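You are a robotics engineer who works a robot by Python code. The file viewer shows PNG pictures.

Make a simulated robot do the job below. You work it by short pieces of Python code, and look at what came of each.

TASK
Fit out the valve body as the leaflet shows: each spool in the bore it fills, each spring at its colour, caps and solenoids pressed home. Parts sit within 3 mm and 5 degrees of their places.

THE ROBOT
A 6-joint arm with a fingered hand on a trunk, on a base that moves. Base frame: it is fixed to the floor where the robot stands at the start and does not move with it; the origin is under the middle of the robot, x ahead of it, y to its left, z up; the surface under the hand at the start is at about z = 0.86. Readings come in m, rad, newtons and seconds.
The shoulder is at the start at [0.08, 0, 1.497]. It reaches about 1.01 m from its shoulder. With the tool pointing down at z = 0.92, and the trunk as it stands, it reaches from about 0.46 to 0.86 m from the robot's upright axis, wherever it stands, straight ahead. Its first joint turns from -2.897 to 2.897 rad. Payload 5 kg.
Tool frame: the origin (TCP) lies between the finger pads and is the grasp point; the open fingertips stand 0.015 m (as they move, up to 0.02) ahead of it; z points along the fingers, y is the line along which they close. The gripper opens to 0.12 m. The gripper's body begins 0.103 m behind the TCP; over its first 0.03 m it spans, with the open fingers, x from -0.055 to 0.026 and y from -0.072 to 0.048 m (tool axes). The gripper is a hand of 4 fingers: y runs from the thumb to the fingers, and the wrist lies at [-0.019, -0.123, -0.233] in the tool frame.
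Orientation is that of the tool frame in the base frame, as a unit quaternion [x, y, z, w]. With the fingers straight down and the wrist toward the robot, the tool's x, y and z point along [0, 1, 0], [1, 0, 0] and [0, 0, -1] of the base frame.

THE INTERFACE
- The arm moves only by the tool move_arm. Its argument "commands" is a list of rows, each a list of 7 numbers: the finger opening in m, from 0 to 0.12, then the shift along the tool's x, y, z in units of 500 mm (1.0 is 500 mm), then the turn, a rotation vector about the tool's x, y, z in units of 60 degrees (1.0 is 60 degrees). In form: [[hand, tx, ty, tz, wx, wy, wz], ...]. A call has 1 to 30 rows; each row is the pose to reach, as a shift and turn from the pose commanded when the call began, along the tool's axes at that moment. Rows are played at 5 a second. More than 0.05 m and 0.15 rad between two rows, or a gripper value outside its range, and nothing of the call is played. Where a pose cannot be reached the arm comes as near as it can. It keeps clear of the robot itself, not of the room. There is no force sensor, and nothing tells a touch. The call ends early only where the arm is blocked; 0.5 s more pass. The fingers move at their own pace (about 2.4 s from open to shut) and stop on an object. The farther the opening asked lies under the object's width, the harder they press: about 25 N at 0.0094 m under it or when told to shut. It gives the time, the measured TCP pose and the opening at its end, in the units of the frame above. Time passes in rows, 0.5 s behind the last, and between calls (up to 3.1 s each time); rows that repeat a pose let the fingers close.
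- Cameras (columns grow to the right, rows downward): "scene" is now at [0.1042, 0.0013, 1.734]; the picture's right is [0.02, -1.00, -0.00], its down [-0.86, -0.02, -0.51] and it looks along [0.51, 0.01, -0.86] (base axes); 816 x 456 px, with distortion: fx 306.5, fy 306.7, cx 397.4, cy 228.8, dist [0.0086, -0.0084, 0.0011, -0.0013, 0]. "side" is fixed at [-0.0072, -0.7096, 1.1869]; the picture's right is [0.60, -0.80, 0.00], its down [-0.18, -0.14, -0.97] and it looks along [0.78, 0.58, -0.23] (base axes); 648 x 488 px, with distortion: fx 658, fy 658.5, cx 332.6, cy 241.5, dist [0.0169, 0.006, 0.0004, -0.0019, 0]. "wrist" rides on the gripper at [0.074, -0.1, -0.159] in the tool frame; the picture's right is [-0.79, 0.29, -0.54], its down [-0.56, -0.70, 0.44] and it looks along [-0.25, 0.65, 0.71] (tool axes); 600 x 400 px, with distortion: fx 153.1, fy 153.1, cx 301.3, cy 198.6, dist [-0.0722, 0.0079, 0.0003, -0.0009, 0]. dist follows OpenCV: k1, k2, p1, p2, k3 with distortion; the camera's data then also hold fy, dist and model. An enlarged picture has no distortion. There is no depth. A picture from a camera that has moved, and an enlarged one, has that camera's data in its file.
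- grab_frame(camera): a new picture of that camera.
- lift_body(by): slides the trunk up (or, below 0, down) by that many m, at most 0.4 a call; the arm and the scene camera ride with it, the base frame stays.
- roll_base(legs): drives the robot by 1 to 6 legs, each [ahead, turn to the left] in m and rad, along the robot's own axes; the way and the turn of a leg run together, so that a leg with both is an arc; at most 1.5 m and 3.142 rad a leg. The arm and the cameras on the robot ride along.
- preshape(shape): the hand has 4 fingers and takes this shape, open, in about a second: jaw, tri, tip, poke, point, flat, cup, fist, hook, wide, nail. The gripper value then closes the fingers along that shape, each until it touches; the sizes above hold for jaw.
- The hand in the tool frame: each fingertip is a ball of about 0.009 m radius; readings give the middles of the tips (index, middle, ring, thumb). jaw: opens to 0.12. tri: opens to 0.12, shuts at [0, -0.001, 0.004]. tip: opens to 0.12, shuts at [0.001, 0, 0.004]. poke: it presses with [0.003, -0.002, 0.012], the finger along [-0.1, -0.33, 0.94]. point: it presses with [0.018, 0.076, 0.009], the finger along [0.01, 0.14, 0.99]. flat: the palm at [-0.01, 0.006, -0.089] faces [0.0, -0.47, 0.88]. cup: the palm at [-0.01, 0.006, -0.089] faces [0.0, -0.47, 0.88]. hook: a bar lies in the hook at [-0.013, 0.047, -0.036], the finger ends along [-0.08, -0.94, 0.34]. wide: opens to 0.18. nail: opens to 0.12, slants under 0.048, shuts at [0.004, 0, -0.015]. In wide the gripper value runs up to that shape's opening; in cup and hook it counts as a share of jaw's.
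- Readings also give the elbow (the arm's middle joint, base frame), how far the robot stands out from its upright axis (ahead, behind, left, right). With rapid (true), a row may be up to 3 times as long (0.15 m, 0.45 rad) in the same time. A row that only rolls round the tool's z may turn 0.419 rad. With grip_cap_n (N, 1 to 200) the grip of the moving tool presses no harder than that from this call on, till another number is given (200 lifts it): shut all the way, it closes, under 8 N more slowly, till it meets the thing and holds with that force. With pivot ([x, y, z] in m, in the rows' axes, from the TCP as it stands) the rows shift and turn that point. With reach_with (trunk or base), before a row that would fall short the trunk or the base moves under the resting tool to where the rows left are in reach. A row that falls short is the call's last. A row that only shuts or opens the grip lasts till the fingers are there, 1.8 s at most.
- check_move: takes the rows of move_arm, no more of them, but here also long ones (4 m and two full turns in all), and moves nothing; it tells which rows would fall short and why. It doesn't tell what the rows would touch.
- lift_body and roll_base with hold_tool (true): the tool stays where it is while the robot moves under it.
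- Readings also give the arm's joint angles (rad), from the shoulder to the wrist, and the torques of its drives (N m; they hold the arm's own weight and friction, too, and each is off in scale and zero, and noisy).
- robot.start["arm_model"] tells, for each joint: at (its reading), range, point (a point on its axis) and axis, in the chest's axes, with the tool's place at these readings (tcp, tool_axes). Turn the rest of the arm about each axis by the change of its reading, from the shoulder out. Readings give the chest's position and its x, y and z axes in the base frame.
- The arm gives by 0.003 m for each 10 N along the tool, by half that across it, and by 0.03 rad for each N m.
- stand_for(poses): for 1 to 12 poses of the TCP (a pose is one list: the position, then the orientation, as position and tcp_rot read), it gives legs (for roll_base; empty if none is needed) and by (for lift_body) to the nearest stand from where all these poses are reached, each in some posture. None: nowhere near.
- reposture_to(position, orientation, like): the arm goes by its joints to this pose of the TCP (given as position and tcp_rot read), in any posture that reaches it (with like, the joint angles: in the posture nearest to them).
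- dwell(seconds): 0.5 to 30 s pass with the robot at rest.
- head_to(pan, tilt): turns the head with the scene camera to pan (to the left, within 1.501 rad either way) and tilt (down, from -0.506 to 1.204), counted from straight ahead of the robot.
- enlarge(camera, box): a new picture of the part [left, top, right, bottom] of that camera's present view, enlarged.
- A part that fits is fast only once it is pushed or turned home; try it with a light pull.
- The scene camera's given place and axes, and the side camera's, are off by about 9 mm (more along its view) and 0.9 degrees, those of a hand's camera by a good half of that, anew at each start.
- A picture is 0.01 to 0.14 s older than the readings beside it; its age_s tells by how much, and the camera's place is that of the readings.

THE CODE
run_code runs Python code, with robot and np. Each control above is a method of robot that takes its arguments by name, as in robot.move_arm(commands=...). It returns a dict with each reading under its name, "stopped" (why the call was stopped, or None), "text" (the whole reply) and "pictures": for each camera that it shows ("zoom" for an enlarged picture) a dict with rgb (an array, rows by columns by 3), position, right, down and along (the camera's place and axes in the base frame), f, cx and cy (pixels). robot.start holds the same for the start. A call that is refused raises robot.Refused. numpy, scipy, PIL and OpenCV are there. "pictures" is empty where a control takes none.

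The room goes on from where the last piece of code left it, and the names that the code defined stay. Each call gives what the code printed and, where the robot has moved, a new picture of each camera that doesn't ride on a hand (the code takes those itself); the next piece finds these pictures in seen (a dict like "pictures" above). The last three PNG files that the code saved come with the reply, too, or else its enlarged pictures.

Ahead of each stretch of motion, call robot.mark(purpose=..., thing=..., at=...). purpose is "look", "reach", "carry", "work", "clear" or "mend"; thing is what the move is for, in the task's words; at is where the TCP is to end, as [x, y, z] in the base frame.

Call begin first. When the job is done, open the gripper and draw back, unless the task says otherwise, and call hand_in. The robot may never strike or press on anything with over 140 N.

Request:
begin()

```text
The code runs in /workdir/runs/start0.
time: 0.0
position: [0.5178, -0.3728, 1.098]
tcp_rot: [0.707, 0.707, 0.0, 0.0]
width: 0.1198
shape: jaw
fingertips: [[0.0077, 0.0678, 0.0043], [-0.0145, 0.0685, 0.0043], [-0.0356, 0.0694, -0.0007], [0.0007, -0.0695, 0.0017]]
joint angles: [0.895, 0.459, 0.0, 1.791, 0.501, -1.78, -0.67]
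joint torques: [0.21, 15.73, 0.14, 5.65, 1.13, 1.43, -0.05]
elbow: [0.2136, -0.1669, 1.1509]
trunk travel left (down, up): [-0.776, 0.064]
robot x, y, heading: [-0.0008, 0.0001, 0.005]
stands out: [0.61, 0.296, 0.338, 0.448]
chest position: [-0.0001, -0.0008, 1.4968]
chest axes: [[1.0, 0.0, -0.0001], [0.0, 1.0, 0.0001], [0.0001, -0.0001, 1.0]]
head pan, tilt: [0.021, 1.035]
at 0 s; pictures: scene, side
```

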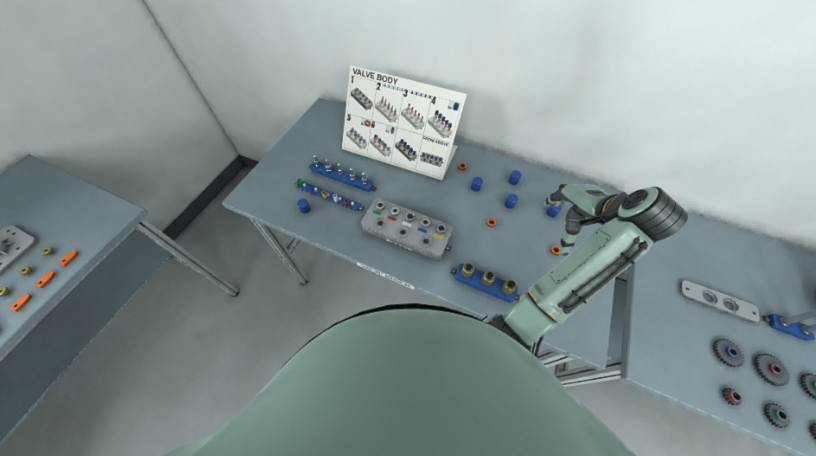

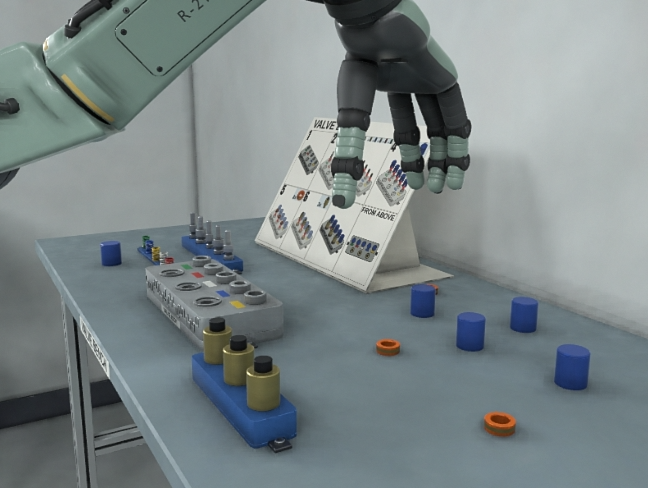

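```python
from PIL import Image
print(robot.start.keys())
print(robot.start['arm_model'])
def save(p,name):
    Image.fromarray(np.asarray(p['rgb']).astype(np.uint8)).save(name)
r=robot.enlarge(camera='scene',box=[335,55,475,190])
print(r.keys()); 
z=r['pictures']['zoom']; print({k:v for k,v in z.items() if k!='rgb'}, z['rgb'].shape)
save(z,'leaf.png')
r=robot.enlarge(camera='scene',box=[285,145,385,225]); save(r['pictures']['zoom'],'racks.png')
r=robot.enlarge(camera='scene',box=[350,185,465,270]); save(r['pictures']['zoom'],'body.png')
```

```text
dict_keys(['stopped', 'text', 'time', 'position', 'tcp_rot', 'width', 'shape', 'fingertips', 'joint angles', 'joint torques', 'elbow', 'trunk travel left (down, up)', 'robot x, y, heading', 'stands out', 'chest position', 'chest axes', 'head pan, tilt', 'pictures', 'arm_model'])
{'at': [0.89535, 0.45832, 0.0, 1.79071, 0.50056, -1.78041, -0.67056], 'range': [[-2.86234, 2.86234], [-1.15192, 2.16421], [0.0, 0.0], [0.03491, 2.56563], [-2.86234, 2.86234], [-2.00713, 2.00713], [-3.00197, 3.00197]], 'point': [[0.0799, 0.0002, 0.1051], [0.0799, 0.0002, 0.0001], [0.1137, -0.042, -0.1094], [0.2142, -0.1675, -0.3479], [0.2824, -0.2526, -0.3097], [0.3949, -0.393, -0.1647], [0.437, -0.393, -0.2206]], 'axis': [[0.0001, -0.0001, -1.0], [-0.7805, -0.6252, 0.0], [0.0, 0.0, 0.0], [-0.7805, -0.6252, 0.0], [0.4868, -0.6076, 0.6276], [-0.4964, -0.7836, -0.3736], [0.6017, -0.0004, -0.7987]], 'slides': [False, False, False, False, False, False, False], 'tcp': [0.5178, -0.3737, -0.3977], 'tool_axes': [[0.0001, 1.0, -0.0004], [1.0, -0.0001, -0.0002], [-0.0002, -0.0004, -1.0]]}
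dict_keys(['stopped', 'text', '3.35 times; it has an f, cx and cy of its own', 'pictures'])
{'position': array([1.042e-01, 1.300e-03, 1.734e+00]), 'right': array([ 2.050e-02, -9.998e-01, -1.000e-04]), 'down': array([-0.8594, -0.0176, -0.511 ]), 'along': array([ 0.5109,  0.0106, -0.8596]), 'f': 1026.9, 'cx': 382.2, 'cy': 582.3, 'age_s': 0.079} (453, 816, 3)
at 0 s; pictures: leaf.png, racks.png, body.png
```

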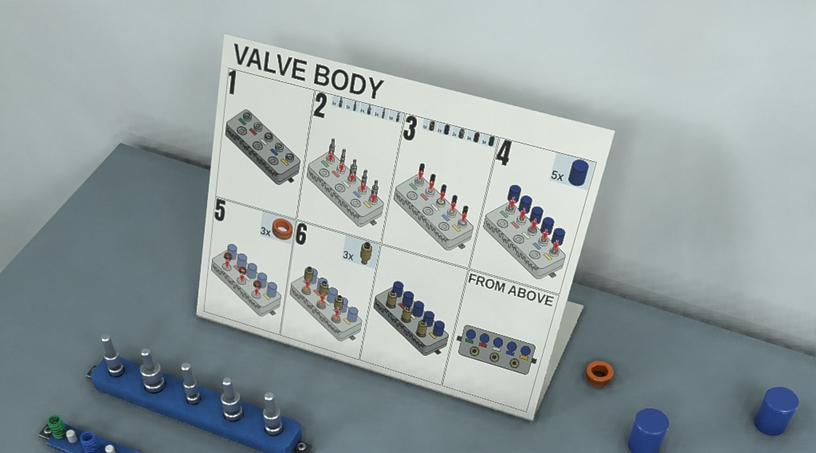

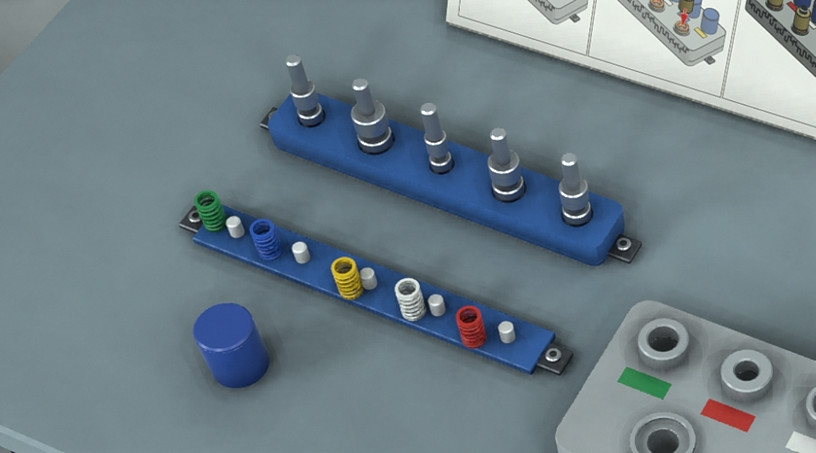

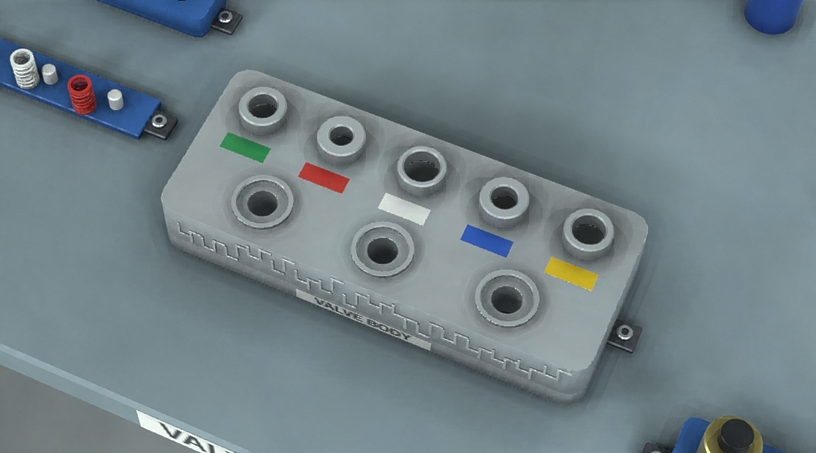

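```python
def zoom(cam,box,name=None):
    r=robot.enlarge(camera=cam,box=list(map(float,box))); z=r['pictures']['zoom']
    if name: save(z,name)
    return z
z=zoom('scene',[345,72,405,122],'l1.png'); print(z['f'],z['rgb'].shape)
z=zoom('scene',[400,85,465,140],'l2.png')
z=zoom('scene',[340,110,400,165],'l3.png')
```

```text
2771.9 (453, 816, 3)
at 0 s; pictures: l1.png, l2.png, l3.png
```

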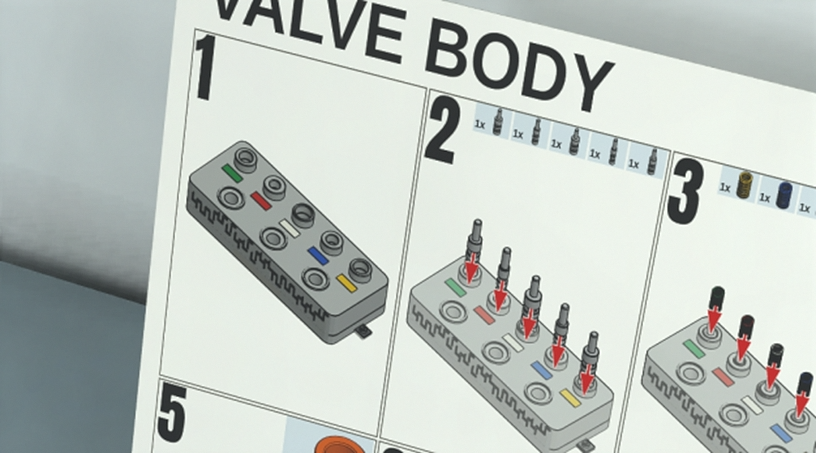

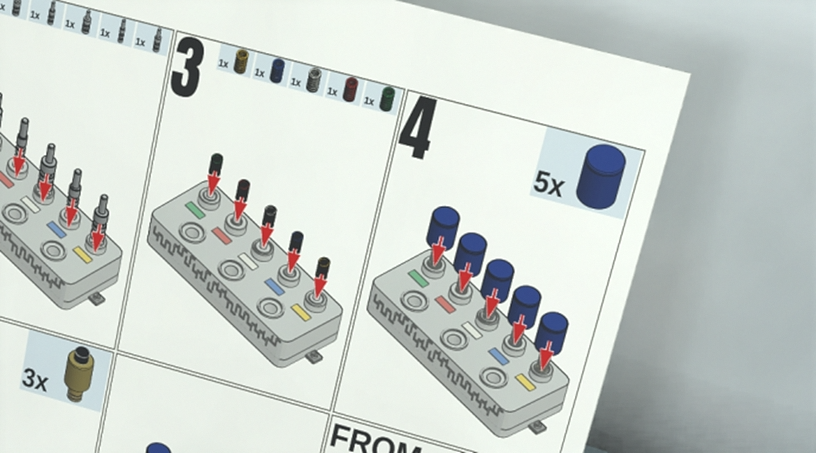

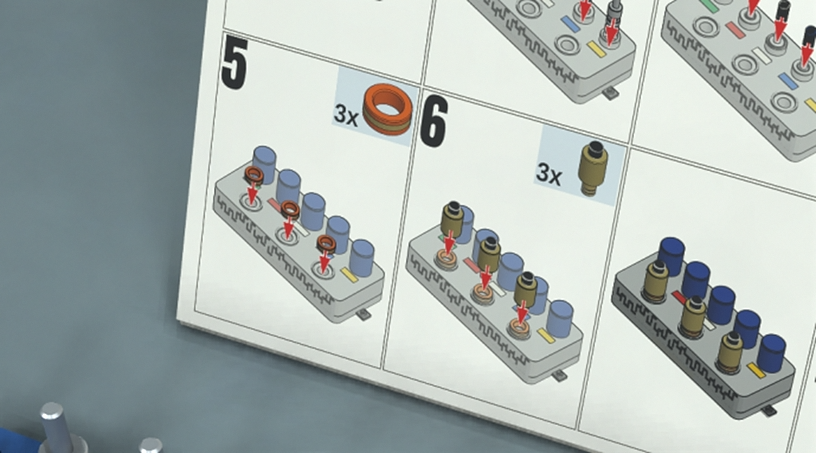

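```python
z=zoom('scene',[410,130,460,180],'l1.png')
z=zoom('scene',[440,150,590,270],'l2.png')
z=zoom('scene',[440,245,540,310],'l3.png')
```

```text
at 0 s; pictures: l1.png, l2.png, l3.png
```

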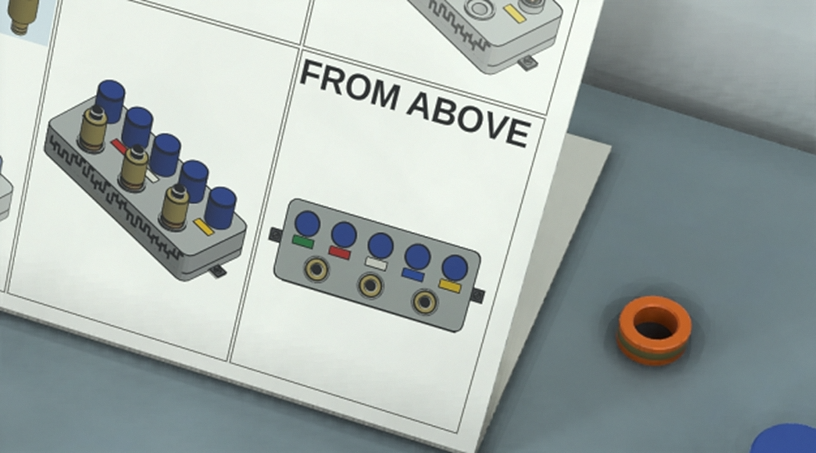

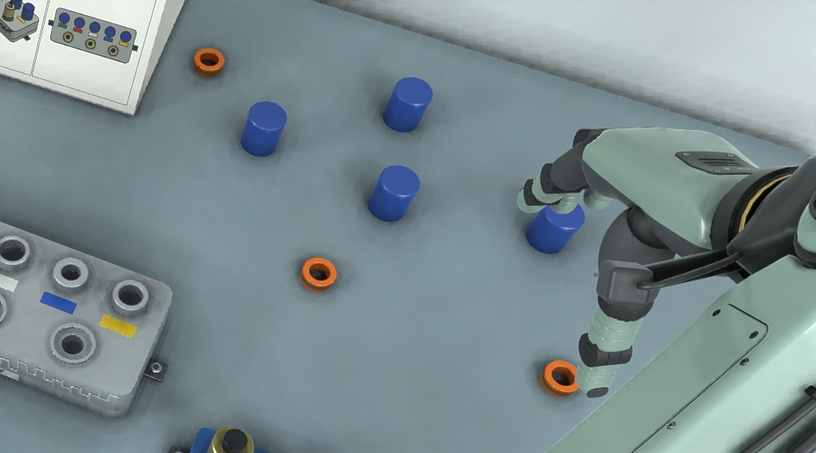

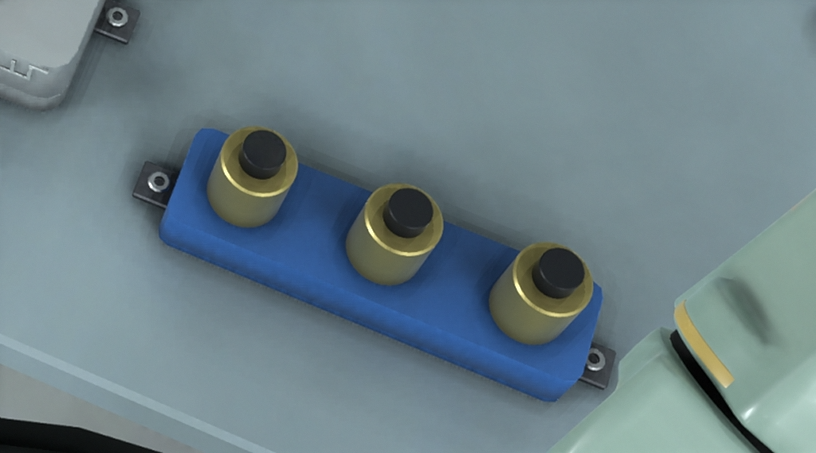

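```python
z=zoom('side',[125,200,255,290],'l1.png'); print(z['f'],z['rgb'].shape)
z=zoom('side',[135,245,295,360],'l2.png')
z=zoom('side',[170,305,320,460],'l3.png')
```

```text
3295.8 (488, 648, 3)
at 0 s; pictures: l1.png, l2.png, l3.png
```

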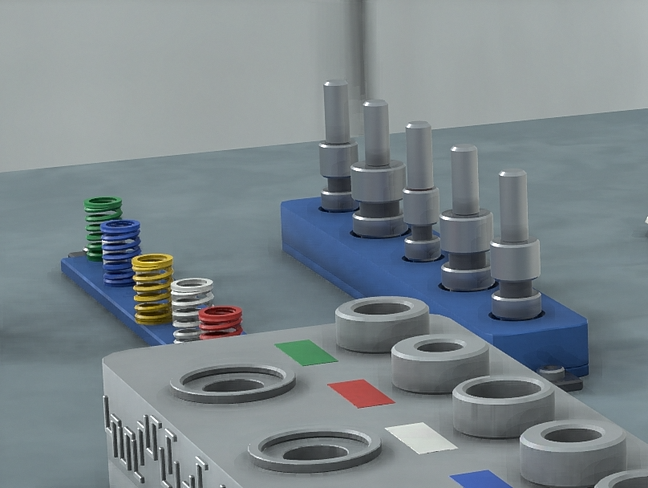

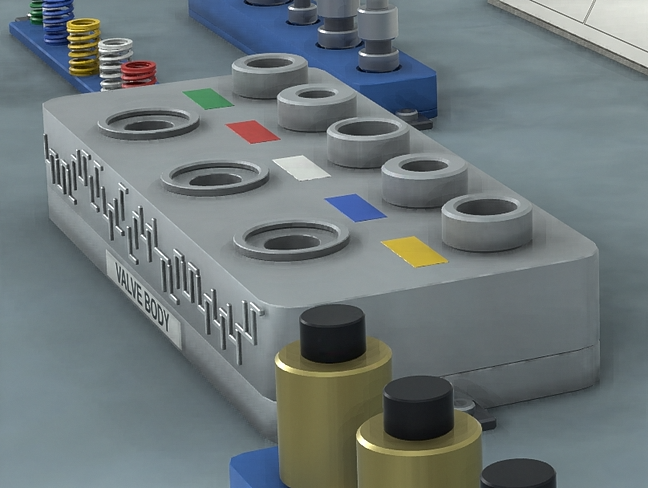

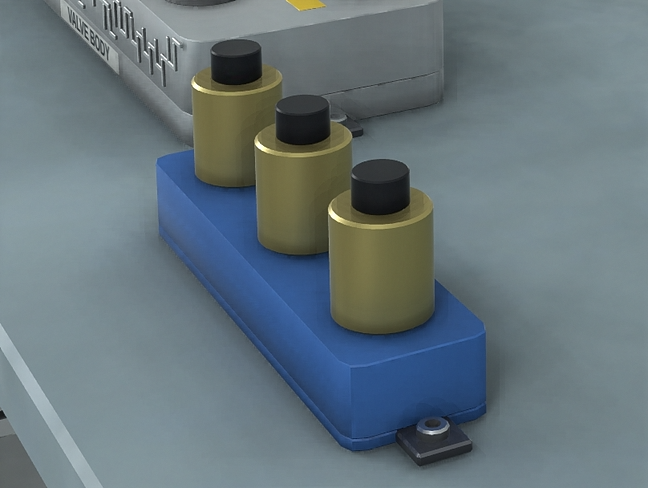

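```python
import cv2, pickle
r=robot.grab_frame(camera='wrist'); w0=r['pictures']['wrist']; print({k:v for k,v in w0.items() if k!='rgb'})
save(w0,'w.png')
print(robot.start['text'])
for c in ('scene','side'): print({k:v for k,v in robot.start['pictures'][c].items() if k!='rgb'})
z=zoom('scene',[292,172,372,217],'l1.png'); print(z['f'])
z=zoom('side',[130,225,185,270],'l2.png'); print(z['f'])
```

```text
{'position': array([ 0.4155, -0.2996,  1.2581]), 'right': array([ 0.2885, -0.7892,  0.5422]), 'down': array([-0.6996, -0.5604, -0.4433]), 'along': array([ 0.6537, -0.2515, -0.7137]), 'f': 153.1, 'cx': 301.3, 'cy': 198.6, 'fy': 153.1, 'dist': array([-0.0722,  0.0079,  0.0003, -0.0009,  0.    ]), 'model': 'radial', 'age_s': 0.064}
time: 0.0
position: [0.5178, -0.3728, 1.098]
tcp_rot: [0.707, 0.707, 0.0, 0.0]
width: 0.1198
shape: jaw
fingertips: [[0.0077, 0.0678, 0.0043], [-0.0145, 0.0685, 0.0043], [-0.0356, 0.0694, -0.0007], [0.0007, -0.0695, 0.0017]]
joint angles: [0.895, 0.459, 0.0, 1.791, 0.501, -1.78, -0.67]
joint torques: [0.21, 15.73, 0.14, 5.65, 1.13, 1.43, -0.05]
elbow: [0.2136, -0.1669, 1.1509]
trunk travel left (down, up): [-0.776, 0.064]
robot x, y, heading: [-0.0008, 0.0001, 0.005]
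stands out: [0.61, 0.296, 0.338, 0.448]
chest position: [-0.0001, -0.0008, 1.4968]
chest axes: [[1.0, 0.0, -0.0001], [0.0, 1.0, 0.0001], [0.0001, -0.0001, 1.0]]
head pan, tilt: [0.021, 1.035]
{'position': array([1.042e-01, 1.300e-03, 1.734e+00]), 'right': array([ 2.050e-02, -9.998e-01, -1.000e-04]), 'down': array([-0.8594, -0.0176, -0.511 ]), 'along': array([ 0.5109,  0.0106, -0.8596]), 'f': 306.5, 'cx': 397.4, 'cy': 228.8, 'fy': 306.7, 'dist': array([ 0.0086, -0.0084,  0.0011, -0.0013,  0.    ]), 'model': 'radial', 'age_s': 0.079}
{'position': array([-0.0072, -0.7096,  1.1869]), 'right': array([ 0.6013, -0.799 ,  0.    ]), 'down': array([-0.1848, -0.1391, -0.9729]), 'along': array([ 0.7773,  0.585 , -0.2313]), 'f': 658.0, 'cx': 332.6, 'cy': 241.5, 'fy': 658.5, 'dist': array([ 0.0169,  0.006 ,  0.0004, -0.0019,  0.    ]), 'model': 'radial', 'age_s': 0.087}
3080.6
7146.0
at 0 s; pictures: w.png, l1.png, l2.png
```

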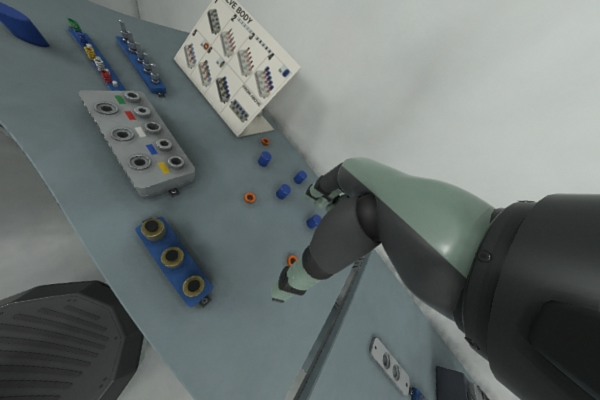

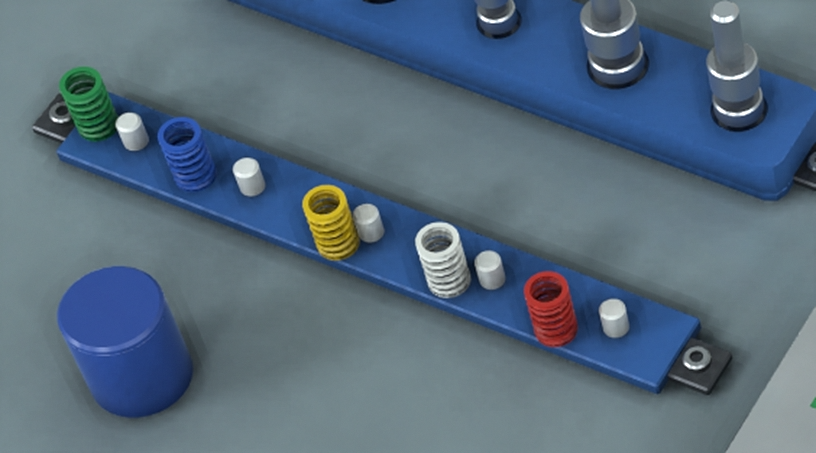

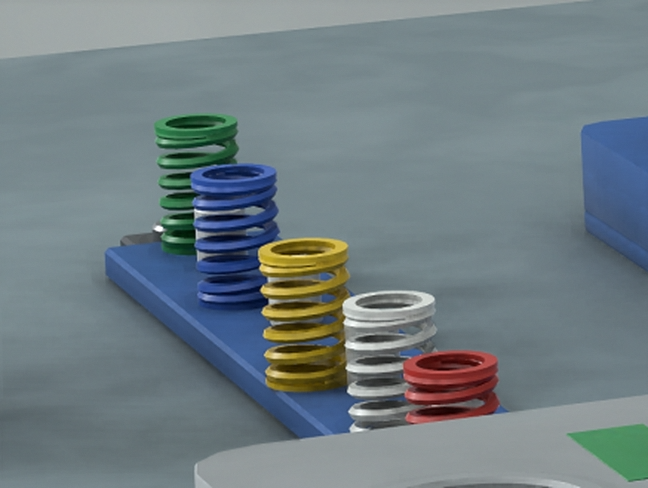

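```python
lib = r'''
import numpy as np, cv2, pickle
from PIL import Image, ImageDraw
from scipy.spatial.transform import Rotation as Rot
from scipy.optimize import least_squares
from scipy import ndimage
np.set_printoptions(precision=4,suppress=True,linewidth=160)
CAL={c:np.zeros(6) for c in ('scene','side','wrist')}
def nomR(p):
    R=np.array([p['right'],p['down'],p['along']],float).T
    u,s,vt=np.linalg.svd(R); return u@vt
def campose(p,cal=None):
    c=(CAL if cal is None else cal)[p['cam']]
    if 'R0' not in p: p['R0']=nomR(p)
    R=p['R0']
    return np.array(p['position'])+R@c[:3], R@Rot.from_rotvec(c[3:6]).as_matrix()
def proj(p,X,cal=None):
    o,R=campose(p,cal); X=np.asarray(X,float); q=(X-o)@R
    x=q[...,0]/q[...,2]; y=q[...,1]/q[...,2]
    if 'dist' in p:
        k1,k2,p1,p2,k3=p['dist']; r2=x*x+y*y; s=1+k1*r2+k2*r2*r2+k3*r2**3
        x,y=x*s+2*p1*x*y+p2*(r2+2*x*x), y*s+p1*(r2+2*y*y)+2*p2*x*y
    return np.stack([p['f']*x+p['cx'],p.get('fy',p['f'])*y+p['cy']],-1)
def ray(p,uv,cal=None):
    o,R=campose(p,cal)
    x=(uv[0]-p['cx'])/p['f']; y=(uv[1]-p['cy'])/p.get('fy',p['f'])
    if 'dist' in p:
        x,y=cv2.undistortPoints(np.array([[[x,y]]],float),np.eye(3),np.array(p['dist'],float))[0,0]
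    d=R@np.array([x,y,1.]); return o,d/np.linalg.norm(d)
def onz(p,uv,z):
    o,d=ray(p,uv); return o+d*(z-o[2])/d[2]
def tri(obs):
    A=np.zeros((3,3));b=np.zeros(3);L=[]
    for p,uv in obs:
        o,d=ray(p,uv); M=np.eye(3)-np.outer(d,d); A+=M;b+=M@o;L.append((o,M))
    X=np.linalg.solve(A,b); return X,[round(float(np.linalg.norm(M@(X-o)))*1000,2) for o,M in L]
def save(p,name):
    Image.fromarray(np.asarray(p['rgb'] if isinstance(p,dict) else p).astype(np.uint8)).save(name)
'''
open('lib.py','w').write(lib); exec(lib)
def zoom(cam,box,name=None):
    r=robot.enlarge(camera=cam,box=list(map(float,box))); z=dict(r['pictures']['zoom']); z['cam']=cam
    if name: save(z,name)
    return z
def grab(cam,name=None):
    z=dict(robot.grab_frame(camera=cam)['pictures'][cam]); z['cam']=cam
    if name: save(z,name)
    return z
F={c:grab(c) for c in ('scene','side','wrist')}
Z={}
Z['cb']=zoom('scene',[350,185,465,270]); Z['sb']=zoom('side',[135,245,295,360])
Z['cr']=zoom('scene',[285,145,385,225]); Z['sr']=zoom('side',[125,200,255,290])
Z['cs']=zoom('scene',[440,245,540,310]); Z['ss']=zoom('side',[170,305,320,460])
Z['cc']=zoom('scene',[440,150,590,270])
Z['sc']=zoom('side',[365,270,605,450],'l1.png')
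Z['sf']=zoom('side',[320,110,480,230],'l2.png')
Z['cf']=zoom('scene',[530,180,610,260],'l3.png')
def toolT(r): return np.array(r['position']),Rot.from_quat(r['tcp_rot']).as_matrix()
p0,R0=toolT(robot.start)
tips=p0+np.array(robot.start['fingertips'])@R0.T
print(tips); print(proj(Z['sf'],tips)); print(proj(Z['cf'],tips))
for k in Z: print(k,Z[k]['f'],Z[k]['cx'],Z[k]['cy'])
```

```text
[[ 0.5856 -0.3651  1.0937]
 [ 0.5863 -0.3873  1.0937]
 [ 0.5872 -0.4084  1.0987]
 [ 0.4483 -0.3721  1.0963]]
[[367.2372 272.5652]
 [445.1236 279.4793]
 [523.1416 266.0833]
 [ 70.7124 332.742 ]]
[[254.1545 101.456 ]
 [302.5949 101.0213]
 [353.4917  93.6164]
 [347.0323 364.9708]]
cb 1632.7 353.8 233.4
sb 2674.3 800.4 -3.7
cr 1735.1 760.2 474.0
sr 3295.8 1036.1 226.3
cs 2134.3 -237.0 -112.1
ss 2076.3 599.4 -199.7
cc 1155.5 -35.8 297.5
sc 1778.6 -87.8 -75.6
sf 2663.3 51.0 532.7
cf 1733.2 -568.8 276.6
at 0 s; pictures: l1.png, l2.png, l3.png
```

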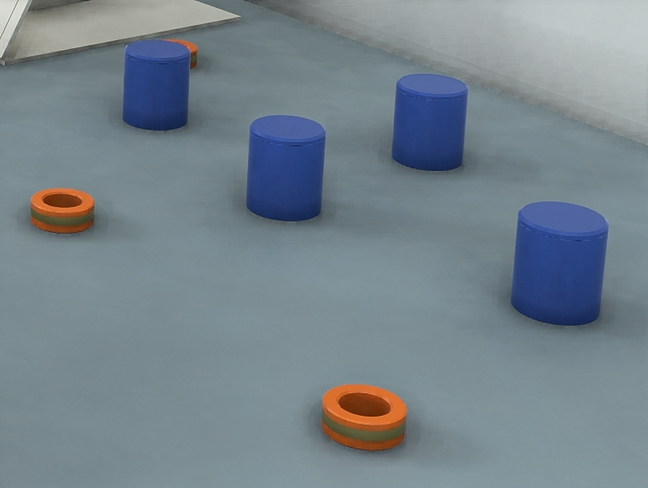

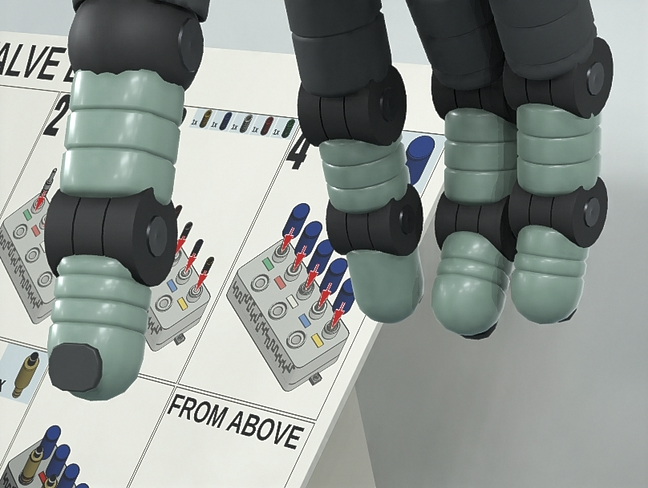

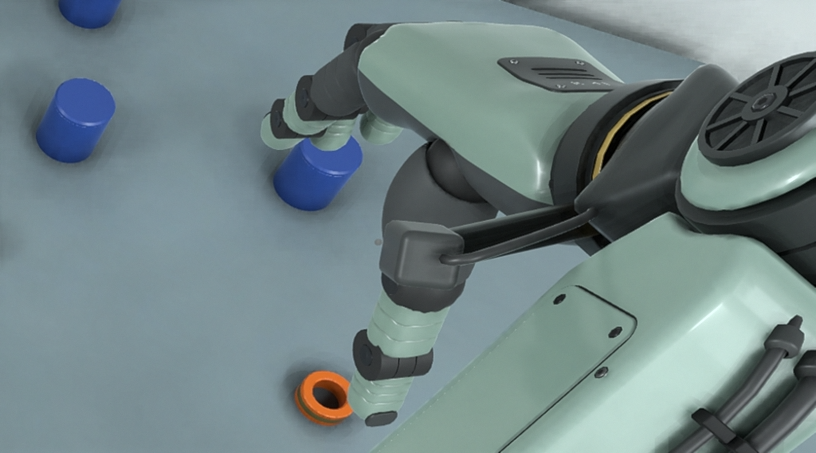

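```python
Z['wb']=zoom('wrist',[65,80,215,200],'l1.png')
Z['ws']=zoom('wrist',[110,200,250,315],'l2.png')
Z['wc']=zoom('wrist',[225,130,365,310],'l3.png')
print(proj(Z['wc'],tips), proj(Z['cf'],p0), proj(Z['sf'],p0))
for k in ('wb','ws','wc'): print(k,Z[k]['f'],Z[k]['cx'],Z[k]['cy'],Z[k]['along'])
```

```text
[[329.1137 136.1658]
 [351.3995 151.7383]
 [375.9067 163.0788]
 [270.3445 333.4177]] [310.5773 221.7243] [249.3045 288.4537]
wb 423.5 810.5 391.6 [ 0.6537 -0.2515 -0.7137]
ws 453.1 704.6 -4.2 [ 0.6537 -0.2515 -0.7137]
wc 320.9 313.9 148.5 [ 0.6537 -0.2515 -0.7137]
at 0 s; pictures: l1.png, l2.png, l3.png
```

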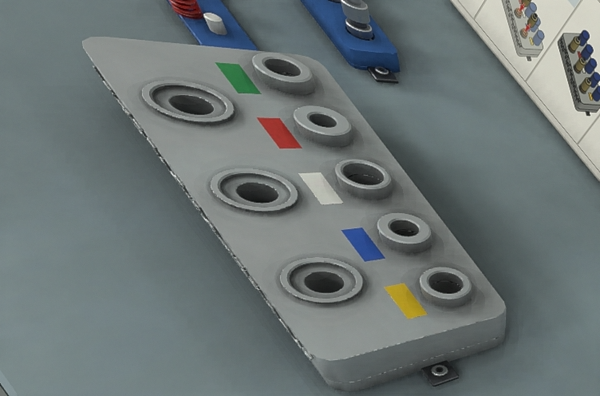

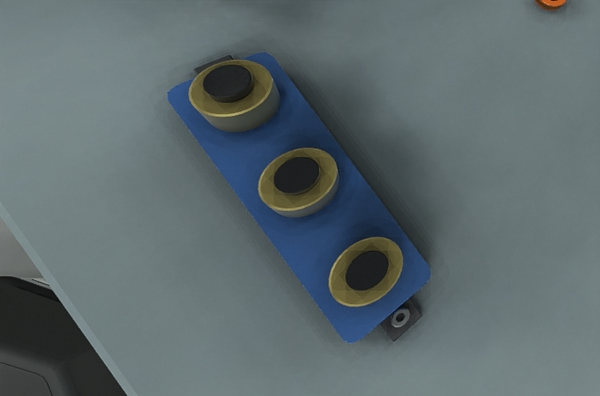

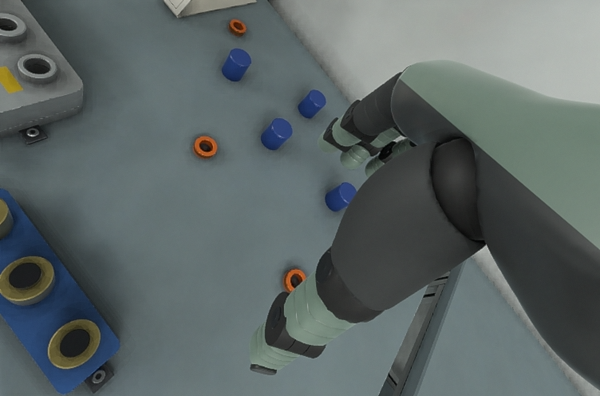

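```python
OBS=[]  # (name, pic, uv, sigma px)
def add(k,d,s=1.5):
    for n,uv in d.items(): OBS.append((n,Z[k],np.array(uv,float),s))
add('cb',dict(bG=(262,103),bR=(341,134),bW=(422,164),bB=(504,196),bY=(588,228),P1=(263,200),P2=(382,247),P3=(507,296),lG=(245,147),lR=(324,177),lW=(404,209),lB=(486,240),lY=(571,273)))
add('sb',dict(bG=(270,62),bR=(317,94),bW=(368,128),bB=(425,165),bY=(487,207),P1=(148,121),P2=(215,174),P3=(291,236),lG=(208,98),lR=(252,131),lW=(301,166),lB=(356,207),lY=(414,251)))
add('wb',dict(bG=(282,67),bR=(322,120),bW=(363,174),bB=(404,228),bY=(446,283),P1=(188,101),P2=(254,190),P3=(321,279),lG=(238,78),lR=(279,133),lW=(320,188),lB=(363,244),lY=(406,301)))
add('cr',dict(S1=(293,61),S2=(360,85),S3=(429,109),S4=(499,134),S5=(570,159),gG=(207,199),gB=(263,228),gY=(344,266),gW=(408,287),gR=(470,315)))
add('sr',dict(S1=(336,82),S2=(376,102),S3=(418,124),S4=(464,147),S5=(513,172),gG=(103,201),gB=(121,225),gY=(152,259),gW=(192,283),gR=(221,312)))
add('cs',dict(N1=(264,151),N2=(409,207),N3=(561,269))); add('ss',dict(N1=(236,47),N2=(302,104),N3=(380,169))); add('ws',dict(N1=(228,80),N2=(296,175),N3=(367,271)))
add('wc',dict(C1=(239,57),C2=(316,98),C3=(281,128),O1=(238,25),O2=(205,146),O3=(295,279)))
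add('cc',dict(C1=(267,115),C2=(413,91),C3=(399,180),O1=(209,59),O2=(319,270),O3=(562,374)))
add('sc',dict(C1=(157,50),C2=(432,85),C3=(287,129),C4=(563,218),O2=(62,200),O3=(364,403)))
add('cf',dict(C4=(333,157)),3)
FIX={'ti':tips[0],'tm':tips[1],'tr':tips[2],'tt':tips[3]}
add('sf',dict(ti=(388,288),tm=(467,300),tr=(547,288),tt=(97,356)),5)
add('cf',dict(ti=(281,130),tt=(373,398)),5)
add('wc',dict(ti=(335,140),tt=(267,357)),5)
def BA(verbose=True):
    names=sorted({o[0] for o in OBS}-set(FIX))
    X0={n:tri([(o[1],o[2]) for o in OBS if o[0]==n])[0] for n in names}
    cams=['scene','side','wrist']
    sig={'scene':[.006,.006,.009,.01,.01,.01],'side':[.006,.006,.009,.01,.01,.01],'wrist':[.004,.004,.005,.006,.006,.006]}
    def un(x):
        return {c:x[6*i:6*i+6] for i,c in enumerate(cams)},{**FIX,**{n:x[18+3*i:21+3*i] for i,n in enumerate(names)}}
    groups=[[n for n in names if n[0]==g] for g in 'bPlSgNCO']
    def res(x):
        cal,X=un(x); r=[(proj(p,X[n],cal)-uv)/s for n,p,uv,s in OBS]
        r+=[cal[c]/sig[c] for c in cams]
        for g in groups:
            z=np.array([X[n][2] for n in g]); r.append((z-z.mean())/0.0003)
        return np.concatenate(r)
    x0=np.concatenate([CAL[c] for c in cams]+[X0[n] for n in names])
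    s=least_squares(res,x0,x_scale=0.001,loss='soft_l1')
    cal,X=un(s.x); CAL.update(cal)
    cov=np.linalg.inv(s.jac.T@s.jac); sd=np.sqrt(np.diag(cov))
    if verbose:
        print(cal); print('cost',s.cost,len(s.fun))
        for i,n in enumerate(names): print(n,X[n],sd[18+3*i:21+3*i])
        for n,p,uv,sg in OBS:
            e=proj(p,X[n])-uv
            if np.abs(e).max()>1.5: print(n,p['cam'],e)
    return X
X=BA()
```

```text
{'scene': array([-0.0007, -0.0069, -0.0037,  0.005 , -0.0133, -0.0063]), 'side': array([-0.0056, -0.0036,  0.0094,  0.0026,  0.0022, -0.0042]), 'wrist': array([ 0.0009, -0.0049,  0.0012,  0.0044, -0.0013,  0.0038])}
cost 16.84892502093764 241
C1 [ 0.8191 -0.2504  0.901 ] [0.0036 0.0025 0.0024]
C2 [ 0.8525 -0.3917  0.901 ] [0.0039 0.002  0.0024]
C3 [ 0.7464 -0.3615  0.901 ] [0.003  0.0017 0.0024]
C4 [ 0.7132 -0.5013  0.9011] [0.0037 0.0016 0.0024]
N1 [ 0.4728 -0.1842  0.9366] [0.0019 0.002  0.0016]
N2 [ 0.4488 -0.2403  0.9366] [0.0018 0.0017 0.0016]
N3 [ 0.4245 -0.2971  0.9367] [0.0018 0.0014 0.0016]
O1 [ 0.9156 -0.2089  0.8718] [0.005  0.0032 0.0023]
O2 [ 0.6664 -0.2868  0.8718] [0.0027 0.0019 0.0023]
O3 [ 0.5687 -0.4776  0.8718] [0.0022 0.0014 0.0023]
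P1 [0.6283 0.081  0.9103] [0.0031 0.0043 0.0019]
P2 [0.5977 0.0085 0.9103] [0.0027 0.0037 0.0019]
P3 [ 0.5667 -0.0642  0.9103] [0.0024 0.003  0.0019]
S1 [0.8911 0.3308 0.9346] [0.0057 0.0073 0.0021]
S2 [0.8717 0.2851 0.9346] [0.0054 0.0067 0.0021]
S3 [0.8519 0.2392 0.9346] [0.005  0.0062 0.0021]
S4 [0.8325 0.1934 0.9346] [0.0046 0.0058 0.0021]
S5 [0.8133 0.1478 0.9346] [0.0043 0.0053 0.002 ]
bB [ 0.6301 -0.0632  0.919 ] [0.0025 0.0031 0.0018]
bG [0.6935 0.0849 0.919 ] [0.0034 0.0045 0.0018]
bR [0.672  0.0353 0.919 ] [0.0031 0.004  0.0018]
bW [ 0.6509 -0.014   0.919 ] [0.0028 0.0036 0.0018]
bY [ 0.6091 -0.1124  0.9189] [0.0023 0.0027 0.0018]
gB [0.7895 0.343  0.8914] [0.0051 0.0072 0.0023]
gG [0.8118 0.3829 0.8914] [0.0054 0.0076 0.0023]
gR [0.7255 0.2054 0.8914] [0.0041 0.0057 0.0023]
gW [0.7457 0.246  0.8915] [0.0044 0.0061 0.0023]
gY [0.7608 0.2877 0.8914] [0.0047 0.0065 0.0023]
lB [ 0.6063 -0.0533  0.908 ] [0.0025 0.0032 0.0019]
lG [0.6688 0.0941 0.908 ] [0.0033 0.0045 0.0019]
lR [0.6477 0.0449 0.9081] [0.003  0.0041 0.0019]
lW [ 0.6268 -0.004   0.9081] [0.0027 0.0036 0.0019]
lY [ 0.5849 -0.1026  0.908 ] [0.0023 0.0028 0.0019]
N1 scene [ 0.0606 -2.5912]
C4 side [-0.1915  1.581 ]
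C4 scene [-0.3152 -5.6623]
ti side [0.7634 3.7426]
tr side [ 0.8263 -1.7051]
tt side [-4.5782 -2.2944]
tt scene [ 0.3629 -1.6025]
ti wrist [-6.6467  3.9436]
tt wrist [ 2.1142 -9.8001]
at 0 s; pictures: none, as the robot has not moved
```

```python
Z['cl']=zoom('scene',[335,55,475,190])
U=X['bG']-X['bY']; U[2]=0; U/=np.linalg.norm(U); V=np.array([U[1],-U[0],0]); print(U,V,np.degrees(np.arctan2(V[1],V[0])))
def uv_(P): return np.array([P@U,P@V,P[2]])
for n,a,b in [('TL',(224,34),(315,117)),('BL',(197,315),(256,243)),('BR',(533,418),(365,288))]:
    P,e=tri([(Z['cl'],a),(F['side'],b)]); print(n,P,uv_(P),e)
    if n=='TL': zt=P[2]
print('TR',uv_(onz(Z['cl'],(615,131),zt)))
X['C5']=onz(Z['cr'],(224,328),0.901)
for px in [(222,205),(420,290),(320,98),(560,160)]: print('edge',uv_(onz(F['scene'],px,0.86)))
for n in X: print(n,uv_(X[n]))
AM=robot.start['arm_model']
AX=np.array(AM['axis']);PT=np.array(AM['point']);Q0=np.array(AM['at']);RG=np.array(AM['range'])
def fk(q,allpts=False):
    R=np.eye(3);t=np.zeros(3);pts=[]
    for i in range(7):
        pts.append(R@PT[i]+t)
        if i==2: continue
        Ri=Rot.from_rotvec(AX[i]/np.linalg.norm(AX[i])*(q[i]-Q0[i])).as_matrix()
        t=t+R@(PT[i]-Ri@PT[i]); R=R@Ri
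    out=(R@np.array(AM['tcp'])+t, R@np.array(AM['tool_axes']).T)
    return out+(np.array(pts),) if allpts else out
def Rdown(az):  # tool y at azimuth az (deg), fingers down
    a=np.radians(az); y=np.array([np.cos(a),np.sin(a),0]); z=np.array([0,0,-1.]); return np.array([np.cross(y,z),y,z]).T
IDX=[0,1,3,4,5,6]
def ik(P,R,base,q0=None):
    bx,by,h,zc=base; Rb=Rot.from_euler('z',h).as_matrix()
    Pc=Rb.T@(np.array(P)-[bx,by,zc]); Rc=Rb.T@R
    q=np.array(Q0 if q0 is None else q0,float)
    def f(x):
        qq=q.copy();qq[IDX]=x;p,r=fk(qq); return np.r_[p-Pc,0.3*Rot.from_matrix(r@Rc.T).as_rotvec()]
    s=least_squares(f,np.clip(q[IDX],RG[IDX,0]+1e-4,RG[IDX,1]-1e-4),bounds=(RG[IDX,0],RG[IDX,1])); q[IDX]=s.x
    return q,np.linalg.norm(s.fun)
```

```text
[0.3929 0.9196 0.    ] [ 0.9196 -0.3929  0.    ] -23.133269071493785
TL [1.1373 0.2046 1.1236] [0.635  0.9655 1.1236] [0.59, 0.59]
BL [1.0016 0.259  0.8603] [0.6317 0.8193 0.8603] [0.01, 0.01]
BR [ 0.8436 -0.1311  0.8722] [0.2108 0.8272 0.8722] [0.05, 0.05]
TR [0.2166 0.9789 1.1236]
edge [0.8781 0.4061 0.86  ]
edge [0.1234 0.4105 0.86  ]
edge [0.8838 1.0543 0.86  ]
edge [-0.1637  1.1185  0.86  ]
ti [-0.1057  0.682   1.0937]
tm [-0.1258  0.6913  1.0937]
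tr [-0.1449  0.7004  1.0987]
tt [-0.1661  0.5584  1.0963]
C1 [0.0915 0.8516 0.901 ]
C2 [-0.0253  0.9378  0.901 ]
C3 [-0.0392  0.8284  0.901 ]
C4 [-0.1808  0.8528  0.9011]
N1 [0.0164 0.5071 0.9366]
N2 [-0.0446  0.5071  0.9366]
N3 [-0.1064  0.5071  0.9367]
O1 [0.1675 0.924  0.8718]
O2 [-0.0019  0.7255  0.8718]
O3 [-0.2158  0.7106  0.8718]
P1 [0.3214 0.5459 0.9103]
P2 [0.2426 0.5463 0.9103]
P3 [0.1636 0.5464 0.9103]
S1 [0.6543 0.6895 0.9346]
S2 [0.6046 0.6895 0.9346]
S3 [0.5547 0.6894 0.9346]
S4 [0.5049 0.6896 0.9346]
S5 [0.4555 0.6898 0.9346]
bB [0.1894 0.6043 0.919 ]
bG [0.3505 0.6043 0.919 ]
bR [0.2965 0.6041 0.919 ]
bW [0.2428 0.6041 0.919 ]
bY [0.1359 0.6043 0.9189]
gB [0.6256 0.5913 0.8914]
gG [0.671  0.5961 0.8914]
gR [0.4739 0.5865 0.8914]
gW [0.5192 0.5891 0.8915]
gY [0.5634 0.5866 0.8914]
lB [0.1892 0.5785 0.908 ]
lG [0.3493 0.5781 0.908 ]
lR [0.2958 0.578  0.9081]
lW [0.2426 0.578  0.9081]
lY [0.1354 0.5782 0.908 ]
C5 [0.5979 0.5116 0.901 ]
at 0 s; pictures: 033_zoom.png
```

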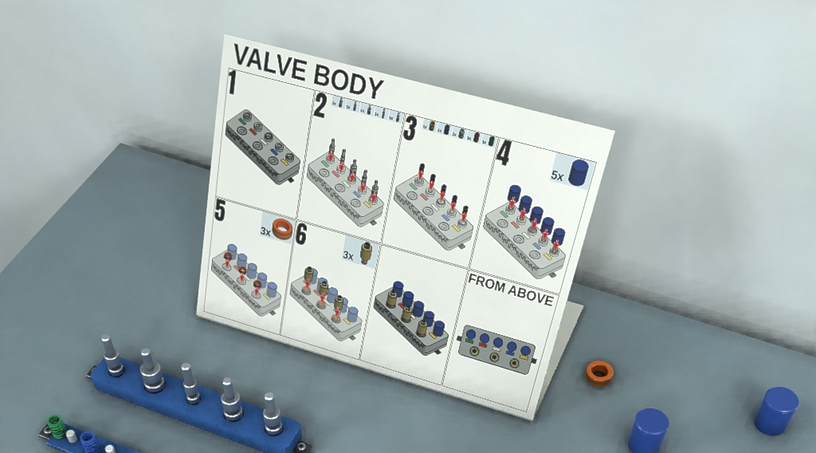

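```python
def shot(cam,P,half,name=None):
    """enlarge around 3D point P, half-width in m"""
    Fp=grab(cam); c=proj(Fp,P); o,R=campose(Fp)
    d=np.linalg.norm(np.array(P)-o); dirs=(np.array(P)-o)/d
    a=np.cross(dirs,R[:,1]);a/=np.linalg.norm(a);b=np.cross(dirs,a)
    H,W=Fp['rgb'].shape[:2]
    pts=proj(Fp,np.array([P+half*a,P-half*a,P+half*b*H/W,P-half*b*H/W]))
    hw=np.abs(pts-c).max(0)
    box=[max(0,c[0]-hw[0]),max(0,c[1]-hw[1]),min(W,c[0]+hw[0]),min(H,c[1]+hw[1])]
    return zoom(cam,box,name)
def circ(C,r,n=90,ax=None):
    t=np.linspace(0,2*np.pi,n,endpoint=False)
    return np.array(C)+r*np.stack([np.cos(t),np.sin(t),0*t],1)
def draw(p,items,name=None,k=2,crop=None):
    im=Image.fromarray(p['rgb'].astype(np.uint8)); im=im.resize((im.width*k,im.height*k),Image.BICUBIC); d=ImageDraw.Draw(im)
    for it in items:
        pts=(proj(p,np.atleast_2d(it[0]))+0.5)*k-0.5; col=it[1]
        if len(pts)==1:
            x,y=pts[0]; d.line([x-6,y,x+6,y],fill=col); d.line([x,y-6,x,y+6],fill=col)
        else:
            for x,y in pts: d.ellipse([x-.8,y-.8,x+.8,y+.8],fill=col)
    if crop is not None: im=im.crop([int(c*k) for c in crop])
    if name: im.save(name)
    return im
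Z['s_sp']=shot('side',X['S3']-[0,0,0.03],0.055)
Z['c_sp']=shot('scene',X['S3']-[0,0,0.03],0.125)
Z['c_b']=shot('scene',X['bW']-V*0.02,0.135)
draw(Z['s_sp'],[],'l1.png'); draw(Z['c_sp'],[],'l2.png'); draw(Z['c_b'],[(circ(X[n],0.0145),'red') for n in ('bG','bR','bW','bB','bY')],'l3.png')
for k in ('s_sp','c_sp','c_b'): print(Z[k]['f'])
```

```text
7350.5
3466.4
2912.8
at 0 s; pictures: l1.png, l2.png, l3.png
```

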